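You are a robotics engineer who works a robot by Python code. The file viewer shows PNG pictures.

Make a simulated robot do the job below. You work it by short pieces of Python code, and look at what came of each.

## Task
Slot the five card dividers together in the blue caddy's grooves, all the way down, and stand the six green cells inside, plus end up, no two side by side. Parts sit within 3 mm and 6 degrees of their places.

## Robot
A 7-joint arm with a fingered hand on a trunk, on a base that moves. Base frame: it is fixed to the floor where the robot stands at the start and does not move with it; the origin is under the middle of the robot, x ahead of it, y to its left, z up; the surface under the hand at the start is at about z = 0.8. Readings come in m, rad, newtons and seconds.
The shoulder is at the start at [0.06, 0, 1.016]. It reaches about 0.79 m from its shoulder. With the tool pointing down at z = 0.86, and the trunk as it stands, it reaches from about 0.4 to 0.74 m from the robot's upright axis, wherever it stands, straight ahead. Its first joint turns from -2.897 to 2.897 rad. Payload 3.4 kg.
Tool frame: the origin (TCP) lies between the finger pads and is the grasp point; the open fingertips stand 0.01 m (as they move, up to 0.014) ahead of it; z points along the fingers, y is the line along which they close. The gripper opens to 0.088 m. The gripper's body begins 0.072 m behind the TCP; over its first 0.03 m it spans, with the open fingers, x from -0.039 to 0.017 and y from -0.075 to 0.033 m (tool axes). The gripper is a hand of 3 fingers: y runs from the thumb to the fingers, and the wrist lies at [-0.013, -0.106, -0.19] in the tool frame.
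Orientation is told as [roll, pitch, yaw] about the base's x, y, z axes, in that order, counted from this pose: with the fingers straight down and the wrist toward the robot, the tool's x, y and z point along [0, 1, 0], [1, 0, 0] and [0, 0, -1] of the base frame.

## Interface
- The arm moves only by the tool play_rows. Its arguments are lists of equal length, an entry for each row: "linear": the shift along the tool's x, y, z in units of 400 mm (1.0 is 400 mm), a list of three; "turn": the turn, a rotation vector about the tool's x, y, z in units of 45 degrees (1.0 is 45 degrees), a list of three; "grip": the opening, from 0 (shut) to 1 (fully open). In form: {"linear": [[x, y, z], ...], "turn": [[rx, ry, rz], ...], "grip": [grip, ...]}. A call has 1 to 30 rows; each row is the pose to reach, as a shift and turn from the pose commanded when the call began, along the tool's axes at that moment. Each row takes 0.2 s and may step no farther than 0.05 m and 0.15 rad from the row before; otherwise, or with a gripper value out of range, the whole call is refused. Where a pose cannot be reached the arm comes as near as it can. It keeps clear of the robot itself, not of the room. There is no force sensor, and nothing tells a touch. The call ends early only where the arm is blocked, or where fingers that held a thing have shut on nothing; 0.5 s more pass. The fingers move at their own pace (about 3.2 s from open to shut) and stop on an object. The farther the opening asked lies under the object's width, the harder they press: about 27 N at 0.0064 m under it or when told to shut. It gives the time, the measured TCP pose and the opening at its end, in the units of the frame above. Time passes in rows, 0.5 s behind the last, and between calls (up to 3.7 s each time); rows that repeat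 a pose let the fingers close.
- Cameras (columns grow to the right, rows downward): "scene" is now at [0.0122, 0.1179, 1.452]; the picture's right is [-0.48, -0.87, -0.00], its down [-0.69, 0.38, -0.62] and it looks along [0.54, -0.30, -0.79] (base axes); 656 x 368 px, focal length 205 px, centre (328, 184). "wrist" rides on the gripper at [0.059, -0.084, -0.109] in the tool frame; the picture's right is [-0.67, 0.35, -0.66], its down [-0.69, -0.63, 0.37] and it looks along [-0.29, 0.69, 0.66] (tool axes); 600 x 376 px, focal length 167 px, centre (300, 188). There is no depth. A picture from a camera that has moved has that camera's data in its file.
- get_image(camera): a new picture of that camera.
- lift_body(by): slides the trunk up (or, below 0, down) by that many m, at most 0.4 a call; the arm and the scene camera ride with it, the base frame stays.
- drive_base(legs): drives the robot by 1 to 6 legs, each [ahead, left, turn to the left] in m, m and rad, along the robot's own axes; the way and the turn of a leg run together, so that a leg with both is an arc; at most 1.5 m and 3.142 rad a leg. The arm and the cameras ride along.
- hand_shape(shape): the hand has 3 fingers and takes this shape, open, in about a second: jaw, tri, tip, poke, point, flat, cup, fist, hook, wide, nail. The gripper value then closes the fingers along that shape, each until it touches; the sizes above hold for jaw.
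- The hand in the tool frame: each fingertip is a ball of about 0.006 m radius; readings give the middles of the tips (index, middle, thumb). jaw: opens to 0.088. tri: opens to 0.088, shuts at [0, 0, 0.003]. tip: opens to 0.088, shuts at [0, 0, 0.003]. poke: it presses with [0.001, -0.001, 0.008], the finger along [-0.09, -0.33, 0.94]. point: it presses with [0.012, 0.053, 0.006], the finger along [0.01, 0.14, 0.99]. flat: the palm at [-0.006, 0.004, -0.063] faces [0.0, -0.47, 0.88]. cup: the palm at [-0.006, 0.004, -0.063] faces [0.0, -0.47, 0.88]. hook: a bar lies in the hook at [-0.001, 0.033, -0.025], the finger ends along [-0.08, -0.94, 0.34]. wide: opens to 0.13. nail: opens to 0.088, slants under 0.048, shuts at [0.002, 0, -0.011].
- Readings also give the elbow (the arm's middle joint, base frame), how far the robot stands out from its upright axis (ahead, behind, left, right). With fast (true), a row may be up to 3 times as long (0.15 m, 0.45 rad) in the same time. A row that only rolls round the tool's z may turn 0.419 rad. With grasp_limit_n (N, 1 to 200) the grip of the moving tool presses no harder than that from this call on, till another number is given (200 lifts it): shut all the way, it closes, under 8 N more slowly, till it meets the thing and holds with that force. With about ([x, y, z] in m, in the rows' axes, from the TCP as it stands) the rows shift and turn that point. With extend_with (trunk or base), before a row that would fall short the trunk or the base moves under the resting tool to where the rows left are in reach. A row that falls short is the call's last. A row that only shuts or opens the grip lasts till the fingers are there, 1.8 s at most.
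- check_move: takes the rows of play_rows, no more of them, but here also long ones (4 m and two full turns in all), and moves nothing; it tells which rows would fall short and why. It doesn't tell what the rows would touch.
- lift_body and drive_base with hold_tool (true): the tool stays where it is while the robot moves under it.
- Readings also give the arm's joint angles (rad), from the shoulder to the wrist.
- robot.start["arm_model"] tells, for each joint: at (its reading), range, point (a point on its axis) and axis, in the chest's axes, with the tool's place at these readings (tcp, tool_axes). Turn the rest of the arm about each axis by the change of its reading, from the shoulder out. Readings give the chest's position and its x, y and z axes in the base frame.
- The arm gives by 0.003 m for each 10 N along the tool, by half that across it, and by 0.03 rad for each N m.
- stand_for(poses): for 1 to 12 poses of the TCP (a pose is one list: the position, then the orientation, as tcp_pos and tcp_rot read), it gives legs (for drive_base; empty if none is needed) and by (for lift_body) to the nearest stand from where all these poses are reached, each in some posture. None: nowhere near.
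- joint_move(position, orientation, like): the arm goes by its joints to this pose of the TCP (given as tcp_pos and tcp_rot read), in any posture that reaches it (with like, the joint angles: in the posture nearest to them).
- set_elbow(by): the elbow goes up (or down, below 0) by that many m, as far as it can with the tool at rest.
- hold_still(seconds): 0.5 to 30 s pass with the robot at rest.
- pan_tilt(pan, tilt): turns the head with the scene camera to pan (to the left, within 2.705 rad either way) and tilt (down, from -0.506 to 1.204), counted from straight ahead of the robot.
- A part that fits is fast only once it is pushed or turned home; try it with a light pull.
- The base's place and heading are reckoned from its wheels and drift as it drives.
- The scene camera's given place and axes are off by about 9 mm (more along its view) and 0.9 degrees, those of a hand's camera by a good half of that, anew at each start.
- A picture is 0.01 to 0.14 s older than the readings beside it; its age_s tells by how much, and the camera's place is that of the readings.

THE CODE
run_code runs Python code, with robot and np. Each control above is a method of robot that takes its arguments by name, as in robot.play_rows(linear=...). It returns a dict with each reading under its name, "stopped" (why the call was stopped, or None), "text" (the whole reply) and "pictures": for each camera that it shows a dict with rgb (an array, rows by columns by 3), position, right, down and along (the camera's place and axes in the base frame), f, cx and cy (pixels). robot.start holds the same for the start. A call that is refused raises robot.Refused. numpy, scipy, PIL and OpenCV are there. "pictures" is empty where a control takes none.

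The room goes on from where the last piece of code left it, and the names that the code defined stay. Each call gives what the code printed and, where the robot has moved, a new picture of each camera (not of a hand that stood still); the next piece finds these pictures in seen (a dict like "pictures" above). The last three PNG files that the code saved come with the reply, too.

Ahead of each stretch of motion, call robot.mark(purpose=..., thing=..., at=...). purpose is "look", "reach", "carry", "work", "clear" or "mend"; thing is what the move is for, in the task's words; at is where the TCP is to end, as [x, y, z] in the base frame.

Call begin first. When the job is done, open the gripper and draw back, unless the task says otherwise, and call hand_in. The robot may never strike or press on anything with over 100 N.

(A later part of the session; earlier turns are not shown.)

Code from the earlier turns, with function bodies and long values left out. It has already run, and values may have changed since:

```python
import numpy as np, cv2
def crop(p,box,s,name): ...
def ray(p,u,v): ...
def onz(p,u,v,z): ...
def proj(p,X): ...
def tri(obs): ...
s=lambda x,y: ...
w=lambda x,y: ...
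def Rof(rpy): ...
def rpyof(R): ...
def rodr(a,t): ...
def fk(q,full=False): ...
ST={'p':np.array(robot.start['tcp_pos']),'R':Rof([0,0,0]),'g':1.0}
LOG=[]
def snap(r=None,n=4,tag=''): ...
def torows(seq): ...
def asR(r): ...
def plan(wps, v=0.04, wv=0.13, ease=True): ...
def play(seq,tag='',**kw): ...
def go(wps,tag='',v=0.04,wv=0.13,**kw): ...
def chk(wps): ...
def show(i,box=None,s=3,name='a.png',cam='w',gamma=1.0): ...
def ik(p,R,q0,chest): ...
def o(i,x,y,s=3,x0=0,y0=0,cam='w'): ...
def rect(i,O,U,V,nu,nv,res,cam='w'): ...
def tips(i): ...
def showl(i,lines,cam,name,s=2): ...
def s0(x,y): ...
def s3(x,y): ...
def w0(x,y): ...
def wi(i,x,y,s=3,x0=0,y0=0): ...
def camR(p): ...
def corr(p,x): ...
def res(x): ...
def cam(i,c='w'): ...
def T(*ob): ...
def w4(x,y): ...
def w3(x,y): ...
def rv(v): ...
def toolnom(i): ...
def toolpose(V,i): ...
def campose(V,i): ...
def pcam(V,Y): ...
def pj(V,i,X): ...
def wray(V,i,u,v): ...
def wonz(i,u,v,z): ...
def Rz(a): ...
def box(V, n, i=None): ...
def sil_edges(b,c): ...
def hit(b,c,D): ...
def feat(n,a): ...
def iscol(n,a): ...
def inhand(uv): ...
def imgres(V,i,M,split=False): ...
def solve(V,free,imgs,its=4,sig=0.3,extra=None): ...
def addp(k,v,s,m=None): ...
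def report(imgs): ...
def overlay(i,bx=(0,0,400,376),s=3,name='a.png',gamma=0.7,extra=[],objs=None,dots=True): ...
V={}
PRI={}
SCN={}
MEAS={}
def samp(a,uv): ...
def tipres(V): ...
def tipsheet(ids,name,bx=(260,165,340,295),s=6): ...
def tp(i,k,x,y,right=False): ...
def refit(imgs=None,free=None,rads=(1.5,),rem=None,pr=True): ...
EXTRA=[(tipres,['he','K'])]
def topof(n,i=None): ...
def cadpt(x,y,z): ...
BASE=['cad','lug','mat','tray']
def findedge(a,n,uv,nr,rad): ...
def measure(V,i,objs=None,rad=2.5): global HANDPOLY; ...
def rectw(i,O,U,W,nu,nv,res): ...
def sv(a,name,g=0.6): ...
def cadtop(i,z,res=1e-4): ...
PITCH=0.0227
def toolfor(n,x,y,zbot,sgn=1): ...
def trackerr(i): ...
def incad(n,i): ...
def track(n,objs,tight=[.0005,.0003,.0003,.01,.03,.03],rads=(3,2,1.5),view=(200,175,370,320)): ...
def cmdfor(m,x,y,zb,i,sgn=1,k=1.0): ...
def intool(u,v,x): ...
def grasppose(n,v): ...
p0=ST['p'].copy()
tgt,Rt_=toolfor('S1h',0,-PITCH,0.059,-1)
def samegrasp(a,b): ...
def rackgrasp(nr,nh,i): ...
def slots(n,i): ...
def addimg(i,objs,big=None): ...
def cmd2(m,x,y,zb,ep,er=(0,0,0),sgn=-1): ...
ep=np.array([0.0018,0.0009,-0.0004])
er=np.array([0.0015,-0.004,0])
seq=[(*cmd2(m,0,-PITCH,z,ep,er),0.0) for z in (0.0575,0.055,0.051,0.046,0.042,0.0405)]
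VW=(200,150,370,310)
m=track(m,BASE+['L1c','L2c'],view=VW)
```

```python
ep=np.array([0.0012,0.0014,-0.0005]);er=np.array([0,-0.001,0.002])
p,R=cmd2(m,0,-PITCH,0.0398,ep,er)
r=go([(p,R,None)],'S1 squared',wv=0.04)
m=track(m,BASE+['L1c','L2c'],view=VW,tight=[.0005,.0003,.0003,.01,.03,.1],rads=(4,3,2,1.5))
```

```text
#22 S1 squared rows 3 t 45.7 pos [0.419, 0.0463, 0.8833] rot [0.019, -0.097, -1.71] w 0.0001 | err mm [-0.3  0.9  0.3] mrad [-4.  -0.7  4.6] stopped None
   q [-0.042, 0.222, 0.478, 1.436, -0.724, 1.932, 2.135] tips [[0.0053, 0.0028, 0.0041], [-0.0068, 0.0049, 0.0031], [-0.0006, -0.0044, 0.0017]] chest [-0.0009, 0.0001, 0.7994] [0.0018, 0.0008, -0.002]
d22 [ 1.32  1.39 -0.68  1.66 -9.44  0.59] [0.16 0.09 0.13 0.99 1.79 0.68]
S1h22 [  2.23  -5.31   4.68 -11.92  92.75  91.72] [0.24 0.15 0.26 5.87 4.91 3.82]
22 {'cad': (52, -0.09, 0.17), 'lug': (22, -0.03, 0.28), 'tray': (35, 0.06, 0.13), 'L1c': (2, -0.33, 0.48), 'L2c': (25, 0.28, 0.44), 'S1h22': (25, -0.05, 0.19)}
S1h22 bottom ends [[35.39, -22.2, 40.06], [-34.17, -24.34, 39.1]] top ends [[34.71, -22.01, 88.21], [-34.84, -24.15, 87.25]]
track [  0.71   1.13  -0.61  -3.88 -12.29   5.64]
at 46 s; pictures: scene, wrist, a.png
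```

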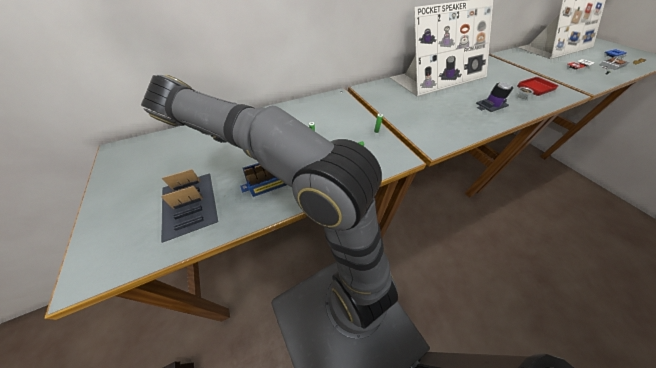

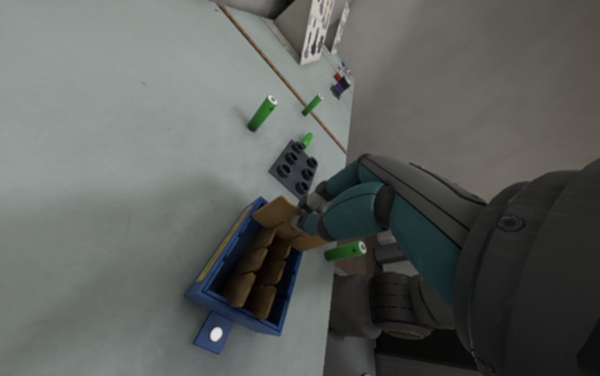

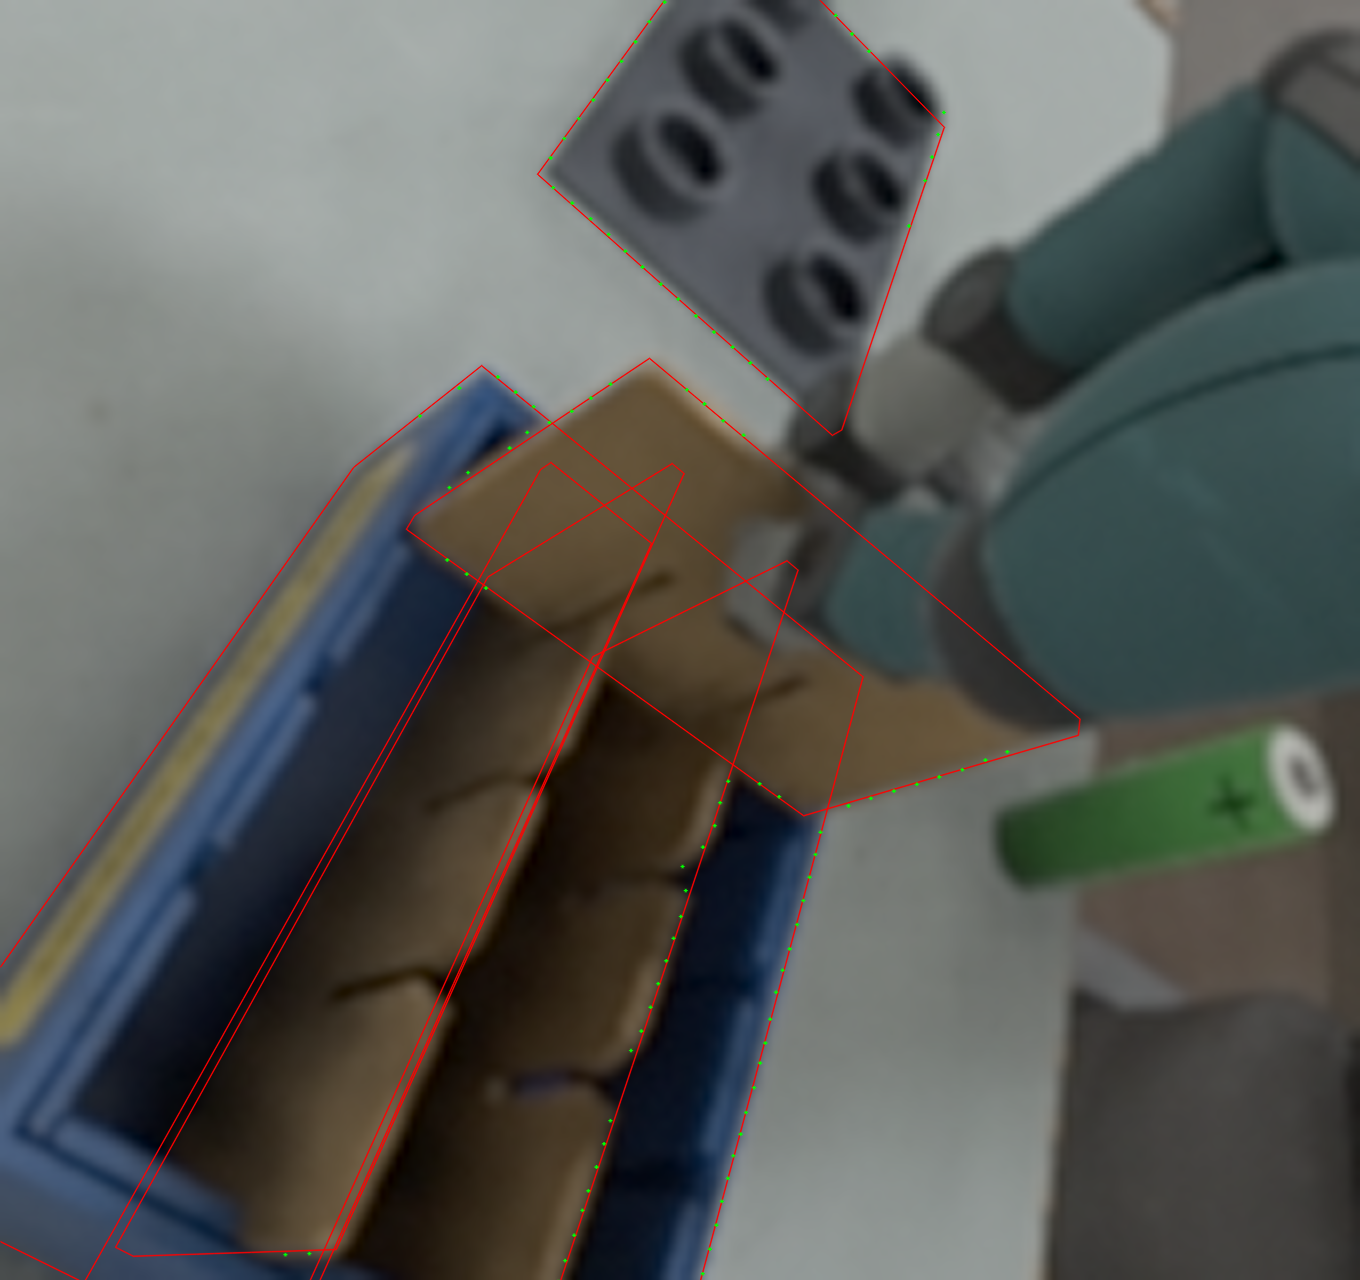

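```python
_iscol=iscol
def iscol(n,a):
    R,G,B=a[...,0],a[...,1],a[...,2]
    if n in('cad','lug'): return (B>1.2*R)&(B>1.08*G)
    return _iscol(n,a)
for i in (20,21,22):
    PRI['d%d'%i]=(np.array([.0027,.0019,0,.0015,0,-.001]),[.001]*3+[.0015]*3)
    for rad in (2,1.5):
        MEAS[i]=measure(V,i,['cad','lug','tray','S1h%d'%i],rad);sd=solve(V,['d%d'%i,'S1h%d'%i],[i])
    print(V['d%d'%i]*1e3,sd['d%d'%i]*1e3);report([i]);incad('S1h%d'%i,i)
overlay(22,(170,125,350,365),6,'a.png');overlay(21,(170,125,350,365),6,'b.png')
```

```text
[ 2.8032  1.99   -0.4577  1.5332  0.1512 -1.8052] [0.1656 0.1159 0.1704 1.0501 1.4361 0.6867]
20 {'cad': (50, 0.0, 0.15), 'lug': (23, 0.0, 0.15), 'tray': (24, -0.01, 0.1), 'S1h20': (32, -0.02, 0.12)}
S1h20 bottom ends [[36.03, -19.43, 59.14], [-33.54, -20.88, 60.16]] top ends [[36.77, -21.05, 107.26], [-32.8, -22.5, 108.28]]
[ 2.7832  1.8704  0.0263  1.3148  0.3306 -0.1181] [0.14   0.0914 0.1326 0.9808 1.4383 0.6569]
21 {'cad': (50, -0.02, 0.12), 'lug': (21, 0.03, 0.23), 'tray': (28, 0.01, 0.11), 'S1h21': (27, -0.04, 0.17)}
S1h21 bottom ends [[34.29, -18.85, 40.23], [-34.96, -25.68, 40.13]] top ends [[34.21, -18.73, 88.39], [-35.05, -25.57, 88.29]]
[ 2.1693  1.3906 -0.6696  1.8147  0.0447  0.0565] [0.1426 0.0881 0.1284 0.9377 1.4176 0.6513]
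22 {'cad': (51, -0.02, 0.12), 'lug': (23, -0.04, 0.17), 'tray': (35, 0.01, 0.11), 'S1h22': (25, -0.05, 0.19)}
S1h22 bottom ends [[35.82, -22.16, 39.8], [-33.75, -24.26, 39.5]] top ends [[35.6, -21.97, 87.96], [-33.96, -24.08, 87.66]]
at 46 s; pictures: a.png, b.png
```

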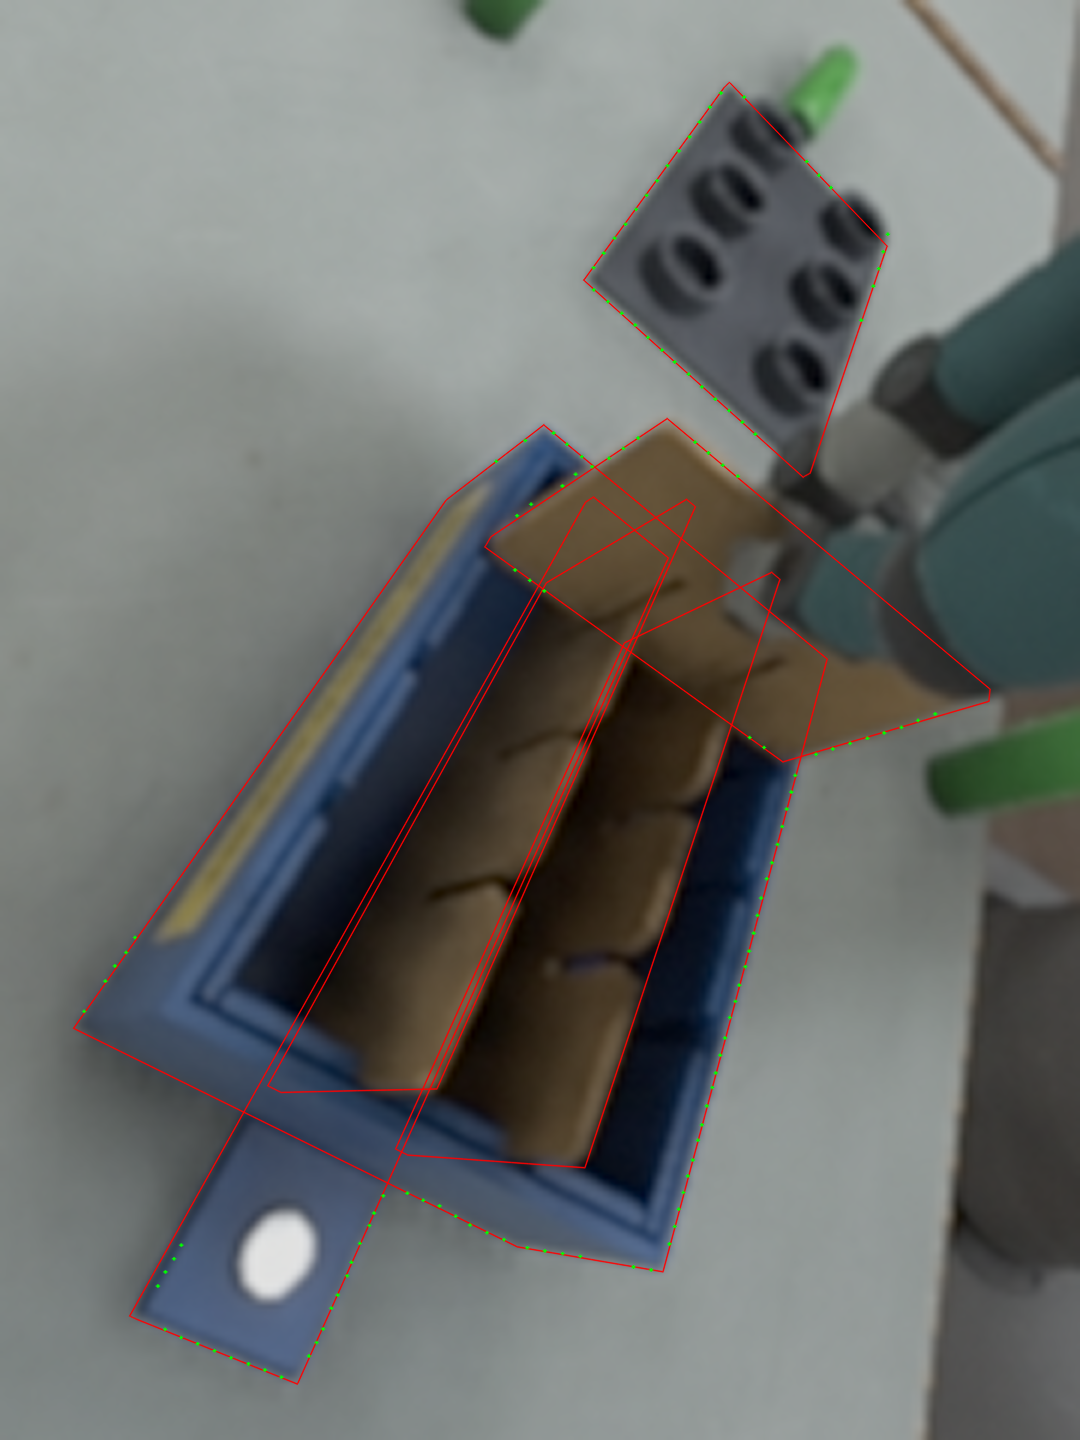

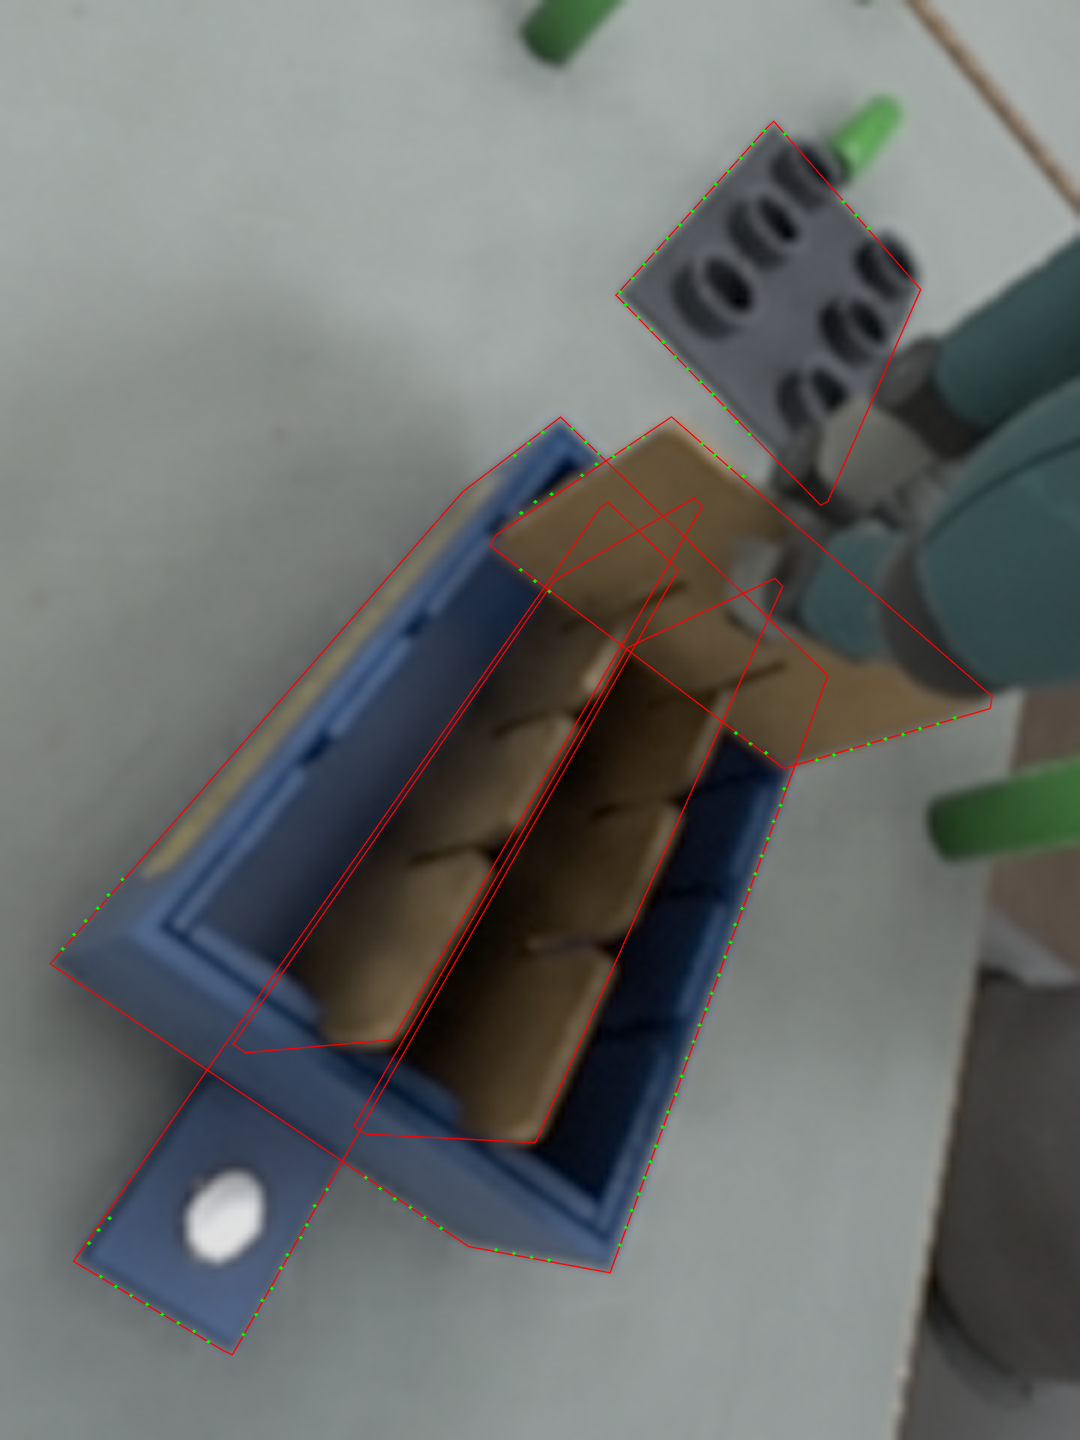

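```python
print(np.round(np.r_[trackerr(22)]*1e3,2))
def track(n,objs,tight=[.0005,.0004,.0003,.01,.03,.1],rads=(4,3,2,1.5),view=VW,d0=[.0025,.0018,-.0003,.0015,0,-.001]):
    i=len(LOG)-1;m=n[:3]+str(i);addp(m,V[n],tight);SCN[i]=objs+[m];addp('d%d'%i,d0,[.001]*3+[.0015]*3)
    for rad in rads:
        MEAS[i]=measure(V,i,['cad','lug','tray','mat',m],rad);sd=solve(V,['d%d'%i,m],[i],sig=0.3 if rad<3 else 1)
    print(np.round(V['d%d'%i]*1e3,2),np.round(V[m]*1e3,2));report([i]);incad(m,i);print('track',np.round(np.r_[trackerr(i)]*1e3,2))
    overlay(i,view,8,'a.png',objs=['cad',m]);return m
ep=np.array([0.0016,0.0011,-0.0005]);er=np.array([-0.002,-0.001,0.010])
seq=[(*cmd2(m,0,-PITCH,z,ep,er),0.0) for z in (0.0393,0.038,0.036,0.0335,0.031,0.028)]
r=play(seq,'S1 entering')
m=track(m,BASE+['L1c','L2c'],tight=[.0007,.0005,.001,.03,.03,.1])
```

```text
[ 1.56  1.13 -0.6  -3.7  -2.81  5.13]
#23 S1 entering rows 6 t 47.2 pos [0.4174, 0.046, 0.87] rot [0.013, -0.097, -1.745] w 0.0001 | err mm [-1.1  0.3 -1.3] mrad [-5.6  3.   4.1] stopped None
   q [-0.045, 0.239, 0.471, 1.45, -0.705, 1.93, 2.18] tips [[0.0053, 0.0028, 0.0041], [-0.0068, 0.0049, 0.0031], [0.0012, -0.0038, 0.0033]] chest [-0.0009, 0.0001, 0.7994] [0.0018, 0.0008, -0.002]
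[ 2.77  1.8   0.8   1.9   0.04 -0.88] [  2.41  -4.66   4.09  -1.96 105.21  87.36]
23 {'cad': (54, 0.01, 0.11), 'lug': (25, -0.04, 0.24), 'tray': (37, 0.02, 0.08), 'S1h23': (21, -0.0, 0.15)}
S1h23 bottom ends [[35.4, -22.46, 27.92], [-34.18, -21.67, 27.4]] top ends [[35.04, -22.91, 76.07], [-34.55, -22.12, 75.55]]
track [ 1.24  1.54 -0.28 -3.57  2.42  2.43]
at 47 s; pictures: scene, wrist, a.png
```

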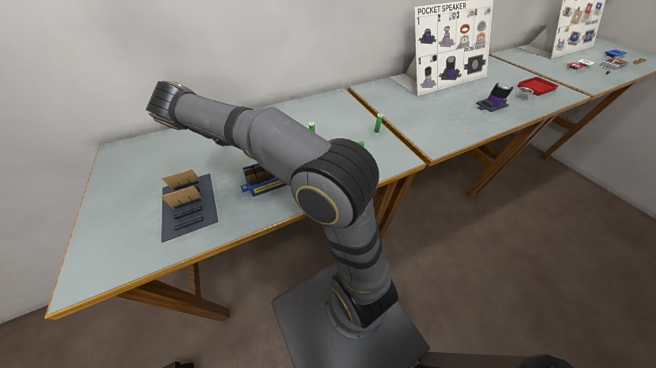

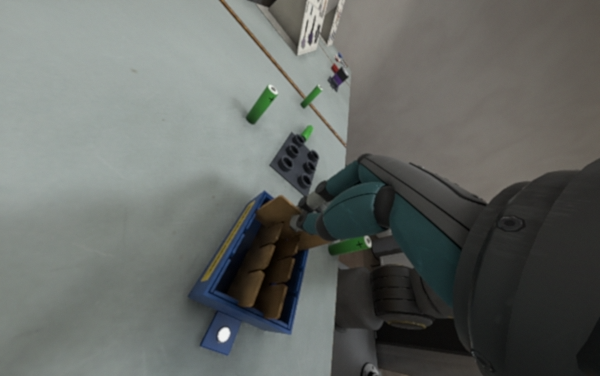

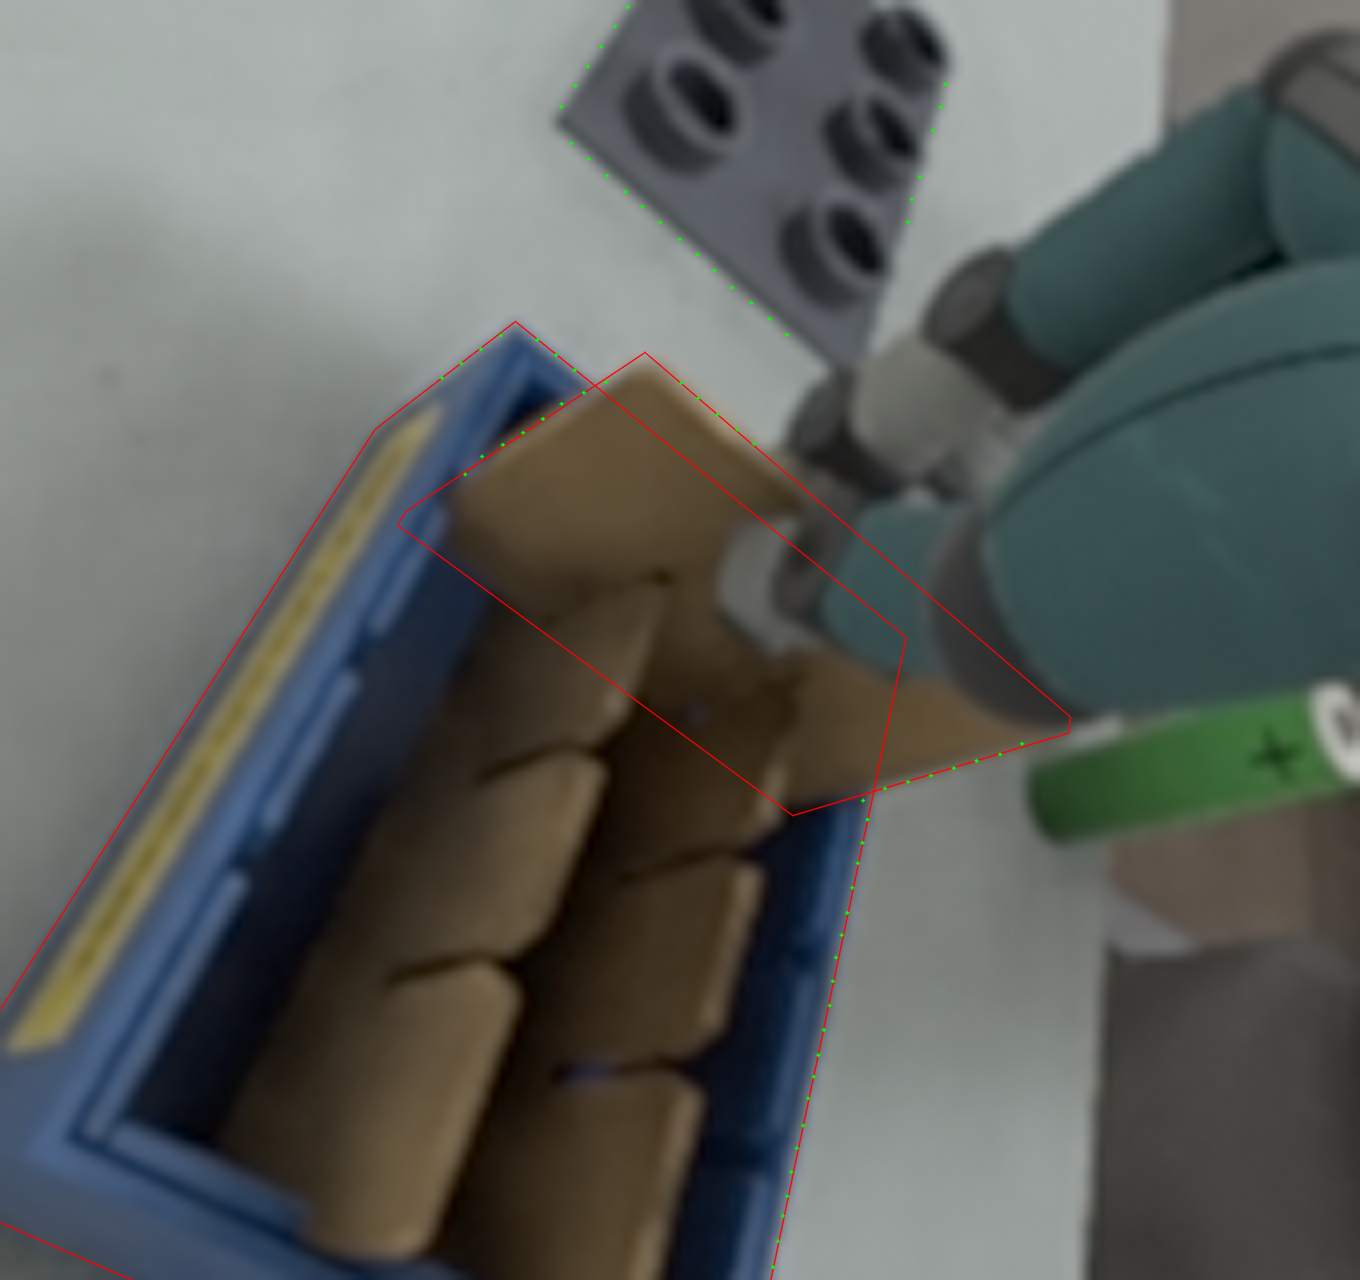

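```python
p0=ST['p'].copy();R_=ST['R']
robot.mark(purpose='work',thing='first short card divider',at=(p0+[0,0,-0.0102]).tolist())
seq=[(p0+[-0.0002,-0.0001,-d],R_,0.0) for d in (0.003,0.007,0.0102)]
p1=seq[-1][0];seq.append((p1,R_,0.14))
r=play(seq,'S1 released')
def placed(n,y,objs,view=VW,d0=[.0025,.0018,-.0003,.0015,0,-.001]):
    i=len(LOG)-1;addp(n,[0,y,0.0524,0,0,0],[.0004,.0003,.01,.006,.02,.004]);SCN[i]=objs+[n];addp('d%d'%i,d0,[.001]*3+[.0015]*3)
    for rad in (3,2,1.5):
        MEAS[i]=measure(V,i,['cad','lug','tray','mat',n],rad);sd=solve(V,['d%d'%i,n],[i],sig=0.3 if rad<3 else 1)
    print(np.round(V['d%d'%i]*1e3,2),np.round(V[n]*1e3,2),np.round(sd[n]*1e3,2));report([i]);print('track',np.round(np.r_[trackerr(i)]*1e3,2))
    overlay(i,view,8,'a.png',objs=['cad',n])
placed('S1c',-PITCH,BASE+['L1c','L2c'])
```

```text
#24 S1 released rows 4 t 49.4 pos [0.4166, 0.0469, 0.8605] rot [0.013, -0.095, -1.746] w 0.0149 | err mm [-1.7  1.3 -0.6] mrad [-3.6  2.7  3.1] stopped None
   q [-0.044, 0.239, 0.469, 1.485, -0.698, 1.902, 2.201] tips [[0.0048, 0.0134, 0.0025], [-0.0095, 0.012, 0.0029], [-0.0003, -0.0135, 0.0024]] chest [-0.001, 0.0001, 0.7994] [0.0018, 0.0008, -0.002]
[ 2.91  2.24 -0.35  0.76  0.1  -0.42] [  0.19 -22.74  52.52  -0.08  -2.16  -0.25] [ 0.27  0.29  0.63  5.99 18.01  3.98]
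24 {'cad': (57, -0.03, 0.14), 'lug': (21, -0.02, 0.14), 'tray': (38, 0.01, 0.11), 'S1c': (5, -0.0, 0.01)}
track [ 1.02  1.8  -0.73 -3.33  2.18  2.06]
at 49 s; pictures: scene, wrist, a.png
```

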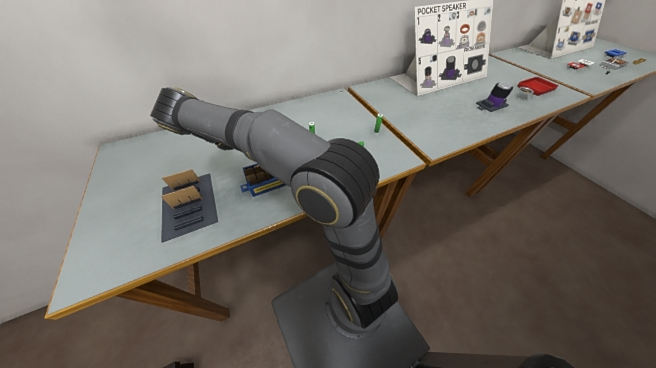

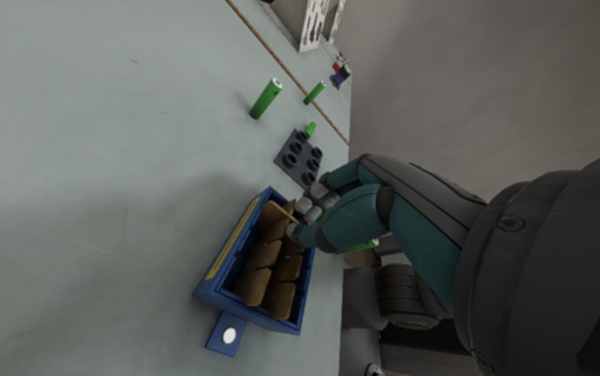

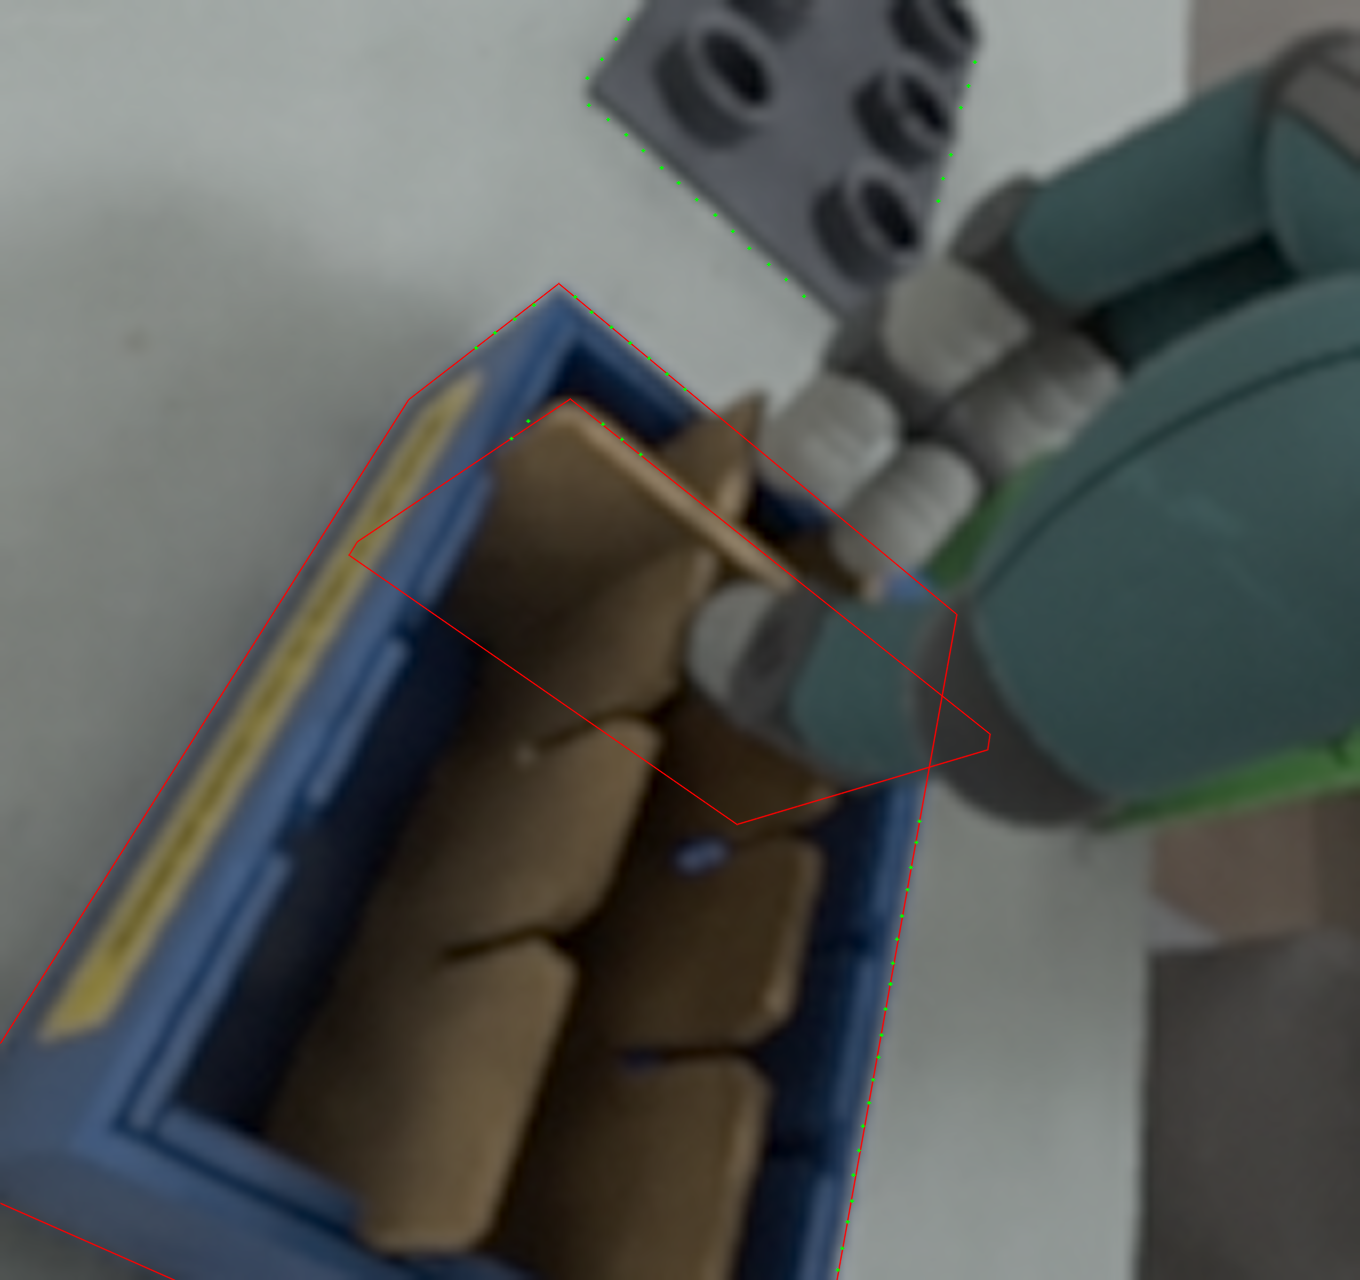

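```python
vS=np.array([0.0016,-0.004,0.0042,0,0.06,0.0])
G,RG=grasppose('S2r2',vS);p0=ST['p'].copy()
robot.mark(purpose='reach',thing='second short card divider',at=G.tolist())
r=go([(p0+[0,0.002,0.02],None,None,0.012),(G+[-0.003,-0.025,0.036],RG,None),(G+[0,0,0.019],RG,None,0.02)],'above S2',wv=0.14)
addp('S2r4',V['S2r2'],[.0005,.001,.01,.08]);addimg(25,BASE+['S2r4','S3r3','L1c','L2c','S1c'])
refit(imgs=[25],free=['d25','S2r4'],rads=(3,2,1.5));report([25]);print(np.round(np.r_[trackerr(25)]*1e3,2))
overlay(25,(200,150,420,376),6,'a.png')
```

```text
#25 above S2 rows 16 t 53.2 pos [0.4406, 0.2723, 0.8634] rot [0.0, 0.013, -0.078] w 0.0133 | err mm [-2.4  1.1 -1.9] mrad [ 0.2  2.1 -0.7] stopped None
   q [-0.195, 0.182, 0.653, 1.52, -0.663, 1.127, 1.08] tips [[0.0057, 0.0117, 0.0035], [-0.0095, 0.012, 0.0029], [-0.0003, -0.0135, 0.0024]] chest [-0.001, 0.0002, 0.7994] [0.0018, 0.0008, -0.002]
d25 [ 0.12 -0.45  0.54 -0.07 -0.21  0.42] [0.07 0.05 0.09 0.64 1.01 0.33]
S2r4 [441.16 266.95 -75.15  65.83] [ 0.4   0.16  5.47 11.05]
25 {'cad': (35, 0.06, 0.17), 'lug': (8, 0.01, 0.12), 'mat': (146, 0.03, 0.12), 'tray': (9, 0.05, 0.25), 'S2r4': (20, 0.04, 0.2), 'S3r3': (14, -0.28, 0.42), 'L1c': (12, 0.23, 0.63), 'L2c': (5, -0.32, 0.69), 'S1c': (15, -0.19, 1.13)}
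[-0.9   0.89 -1.67  0.92  0.84 -0.96]
at 53 s; pictures: scene, wrist, a.png
```

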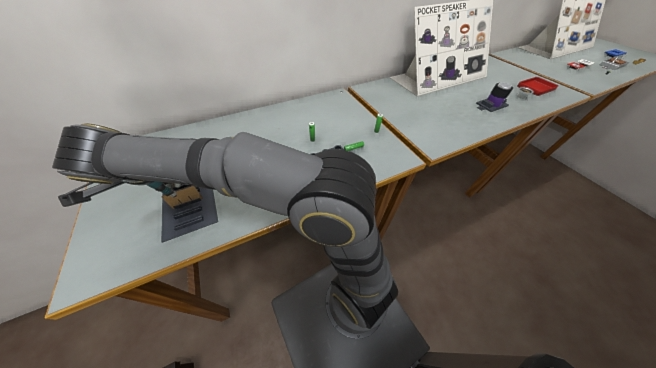

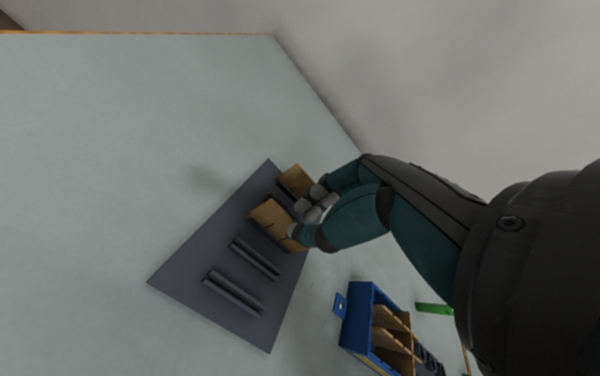

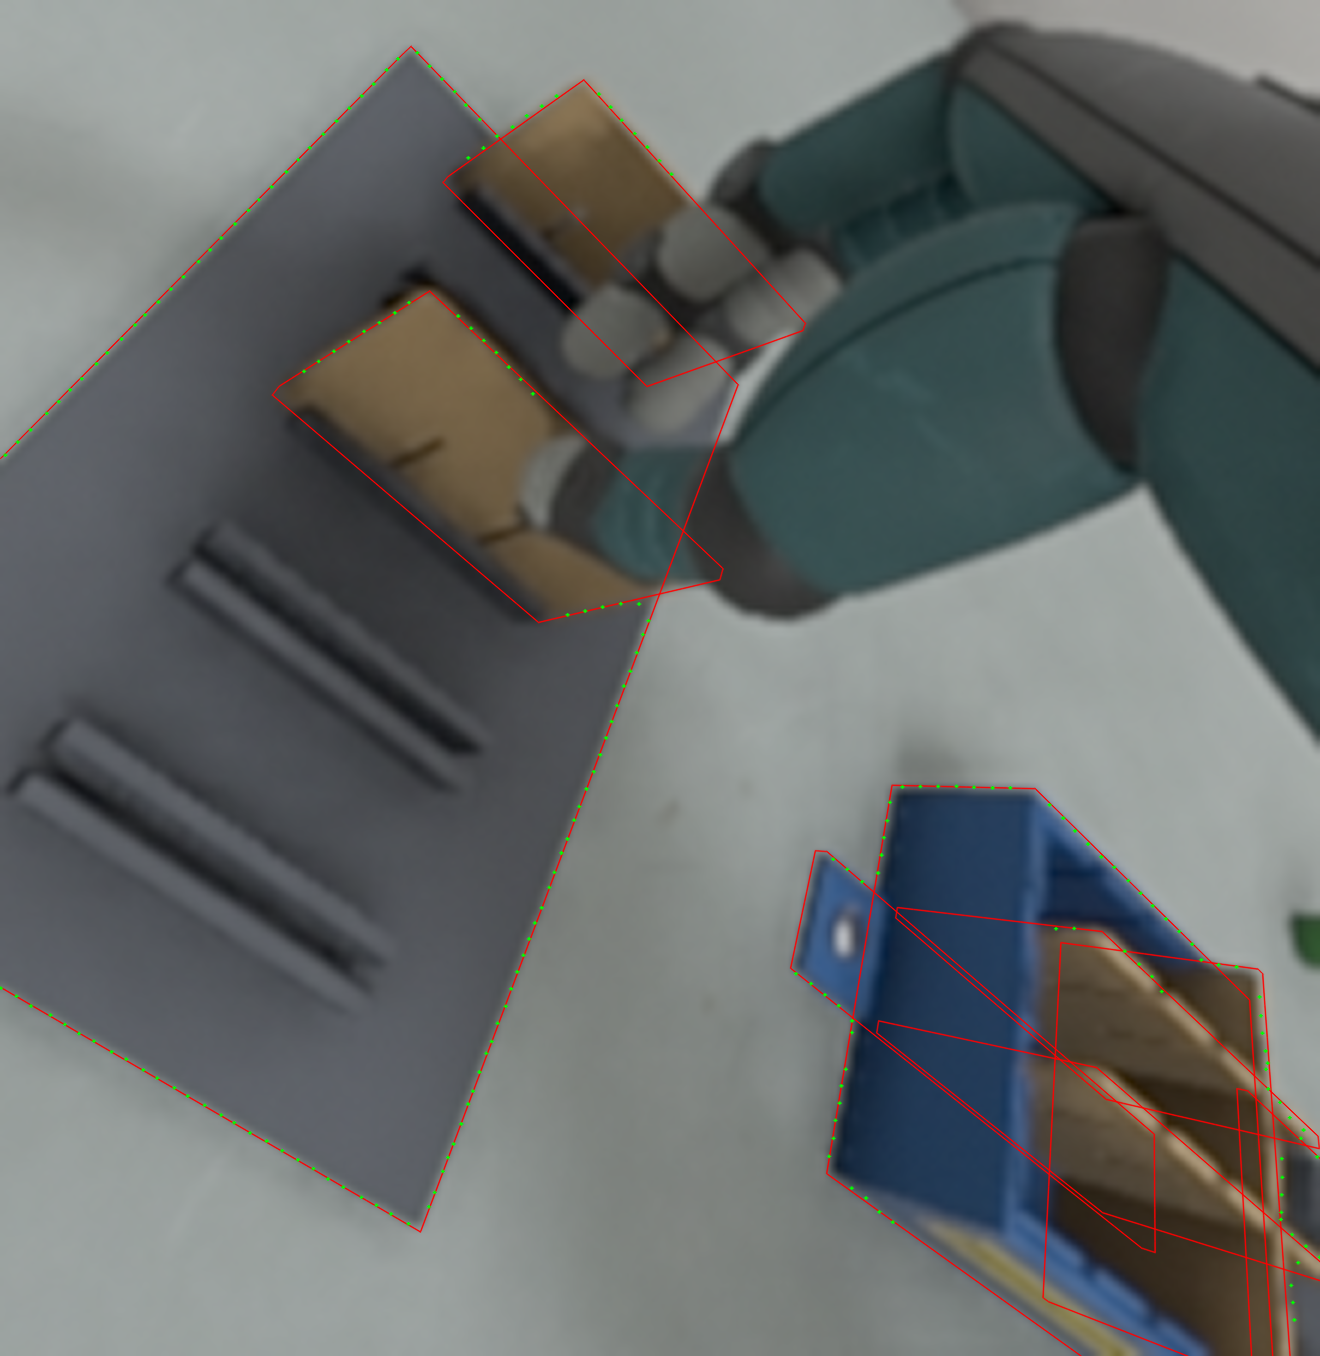

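```python
G,RG=grasppose('S2r4',vS)
seq=plan([(G+[0.0006,-0.0006,0.001],RG,None)],v=0.007);seq.append((seq[-1][0],RG,0.0))
r=play(seq,'grasp S2',grasp_limit_n=12)
addp('S2h',vS,[.001,.001,.001,.02,.05,.05]);addimg(26,BASE+['S3r3','S2h']);rackgrasp('S2r4','S2h',26)
refit(imgs=[26],free=['d26','S2h'],rads=(3,2,1.5));report([26]);overlay(26,(240,160,380,290),7,'b.png')
assert len(MEAS[26]['S2h'][0])>12
addp('S2hx',np.r_[V['S2h'][:3],-0.005,0.08,-0.01],1)
p0=ST['p'].copy();ep=np.array([0.0015,0.001,-0.0004]);tgt,Rt_=cmd2('S2hx',0,0,0.058,ep)
robot.mark(purpose='carry',thing='second short card divider',at=toolfor('S2hx',0,0,0.017,-1)[0].tolist())
r=go([(p0+[0.0008,0,0.016],None,None,0.009),(p0+[0,-0.015,0.058],None,None,0.022),(tgt+[0,0.012,0.016],Rt_,None,0.04),(tgt,None,None,0.010)],'S2 above caddy',wv=0.14)
m=track('S2hx',BASE+['L1c','L2c','S1c'],tight=[.0006,.0005,.0005,.02,.1,.1])
```

```text
#26 grasp S2 rows 4 t 55.4 pos [0.4432, 0.2719, 0.8473] rot [0.0, 0.013, -0.078] w 0.001 | err mm [-0.4  1.7  0. ] mrad [ 0.5  7.2 -2.8] stopped None
   q [-0.195, 0.183, 0.644, 1.574, -0.677, 1.079, 1.112] tips [[0.005, 0.0036, 0.0036], [-0.0092, 0.0053, 0.0037], [0.0001, -0.0051, 0.0009]] chest [-0.0009, 0.0002, 0.7993] [0.0018, 0.0008, -0.002]
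d26 [-0.19  0.13 -0.22  0.28  0.96 -0.83] [0.05 0.04 0.08 0.7  0.98 0.33]
S2h [ 1.5  -4.57  4.33 -0.19 55.06 -1.14] [0.22 0.14 0.22 4.22 8.6  4.29]
26 {'cad': (34, 0.08, 0.14), 'lug': (6, -0.01, 0.08), 'mat': (157, 0.02, 0.08), 'tray': (8, 0.06, 0.19), 'S3r3': (14, -0.4, 0.59), 'S2h': (22, 0.03, 0.13)}
#27 S2 above caddy rows 17 t 59.4 pos [0.4183, 0.0698, 0.8998] rot [0.011, -0.082, -1.637] w 0.0 | err mm [-1.1  1.4 -1.7] mrad [-2.4 -6.2  0.6] stopped None
   q [-0.361, 0.222, 0.164, 1.346, -0.679, 1.944, 2.03] tips [[0.0061, 0.0037, 0.003], [-0.0102, 0.005, 0.0026], [-0.0003, -0.0057, 0.0018]] chest [-0.0009, 0.0001, 0.7987] [0.0018, 0.0008, -0.002]
[2.52 1.53 0.3  2.32 0.22 0.43] [ 1.31 -4.32  4.26  5.66 50.18  3.63]
27 {'cad': (36, 0.04, 0.17), 'lug': (11, -0.04, 0.13), 'tray': (32, 0.01, 0.1), 'S2h27': (24, -0.0, 0.15)}
S2h27 bottom ends [[35.78, -0.33, 57.94], [-33.8, -1.43, 56.82]] top ends [[34.98, 1.15, 106.07], [-34.6, 0.05, 104.94]]
track [ 1.5   1.42 -0.94 -1.45 -6.01  1.69]
at 59 s; pictures: scene, wrist, b.png, a.png
```

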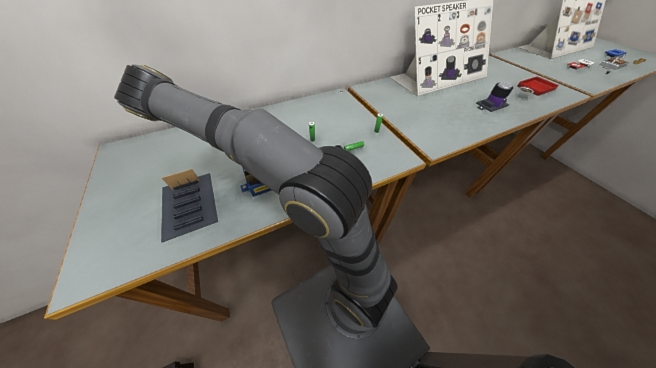

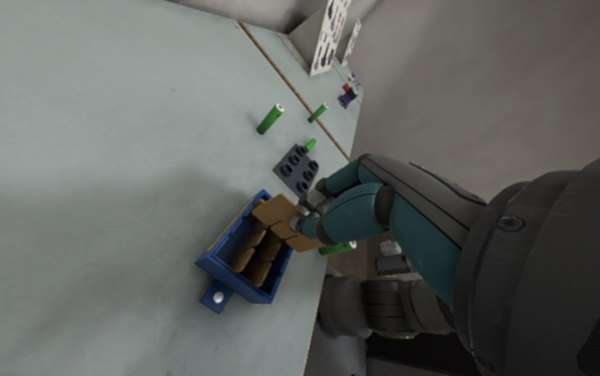

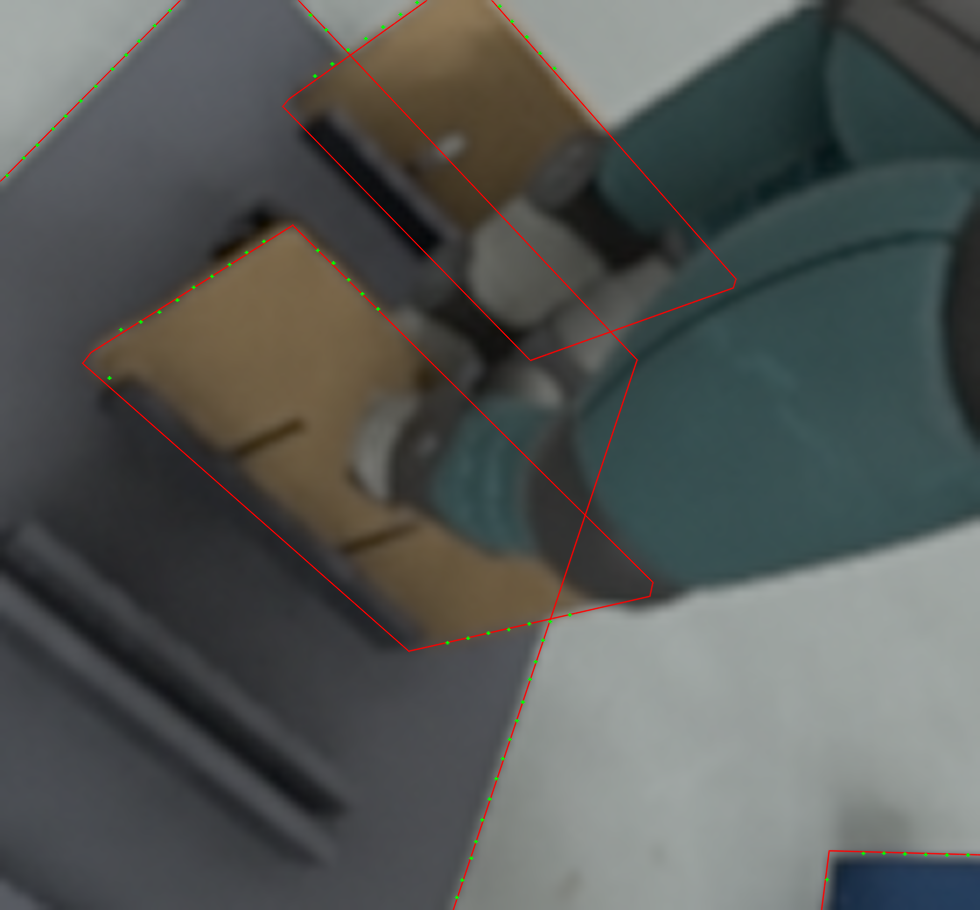

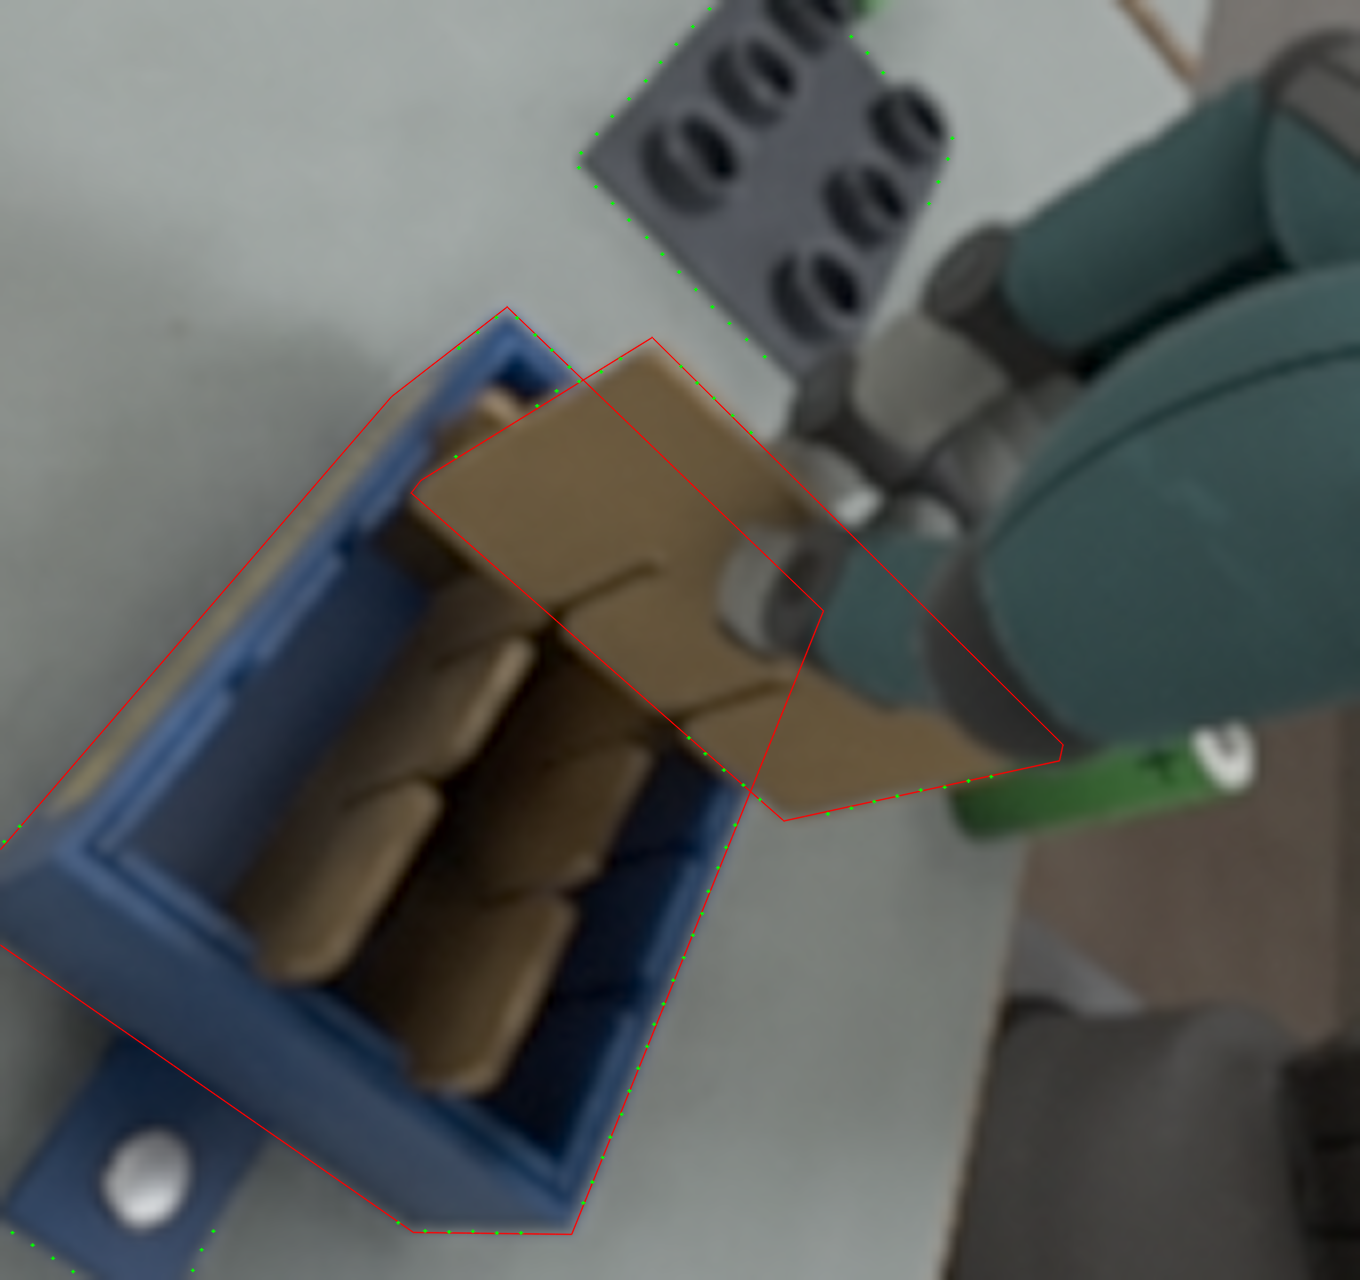

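```python
ep=np.array([0.0016,0.0014,-0.0006]);er=np.array([-0.002,-0.002,0.003])
seq=[(*cmd2(m,0,0,z,ep,er),0.0) for z in (0.0555,0.052,0.047,0.0425,0.040)]
r=play(seq,'S2 at rim')
m=track(m,BASE+['L1c','L2c','S1c'])
```

```text
#28 S2 at rim rows 5 t 60.7 pos [0.4175, 0.0679, 0.8828] rot [-0.007, -0.045, -1.654] w 0.0 | err mm [-1.5  0.  -1. ] mrad [ 3.3 -1.  -0.7] stopped None
   q [-0.342, 0.213, 0.157, 1.398, -0.628, 1.901, 2.056] tips [[0.0061, 0.0037, 0.003], [-0.0102, 0.005, 0.0026], [-0.0003, -0.0057, 0.0018]] chest [-0.0009, 0.0001, 0.7987] [0.0018, 0.0008, -0.002]
[ 2.87  1.25  0.41  1.08  0.21 -0.02] [ 1.55 -4.04  4.41  7.   70.09  4.68]
28 {'cad': (40, -0.03, 0.17), 'lug': (13, -0.01, 0.14), 'tray': (34, 0.01, 0.17), 'S2h28': (22, -0.03, 0.14)}
S2h28 bottom ends [[34.64, 0.14, 40.09], [-34.95, 0.28, 39.99]] top ends [[34.57, -1.07, 88.23], [-35.02, -0.94, 88.13]]
track [ 1.03  0.68 -0.73  3.27 -2.54  0.03]
at 61 s; pictures: scene, wrist, a.png
```

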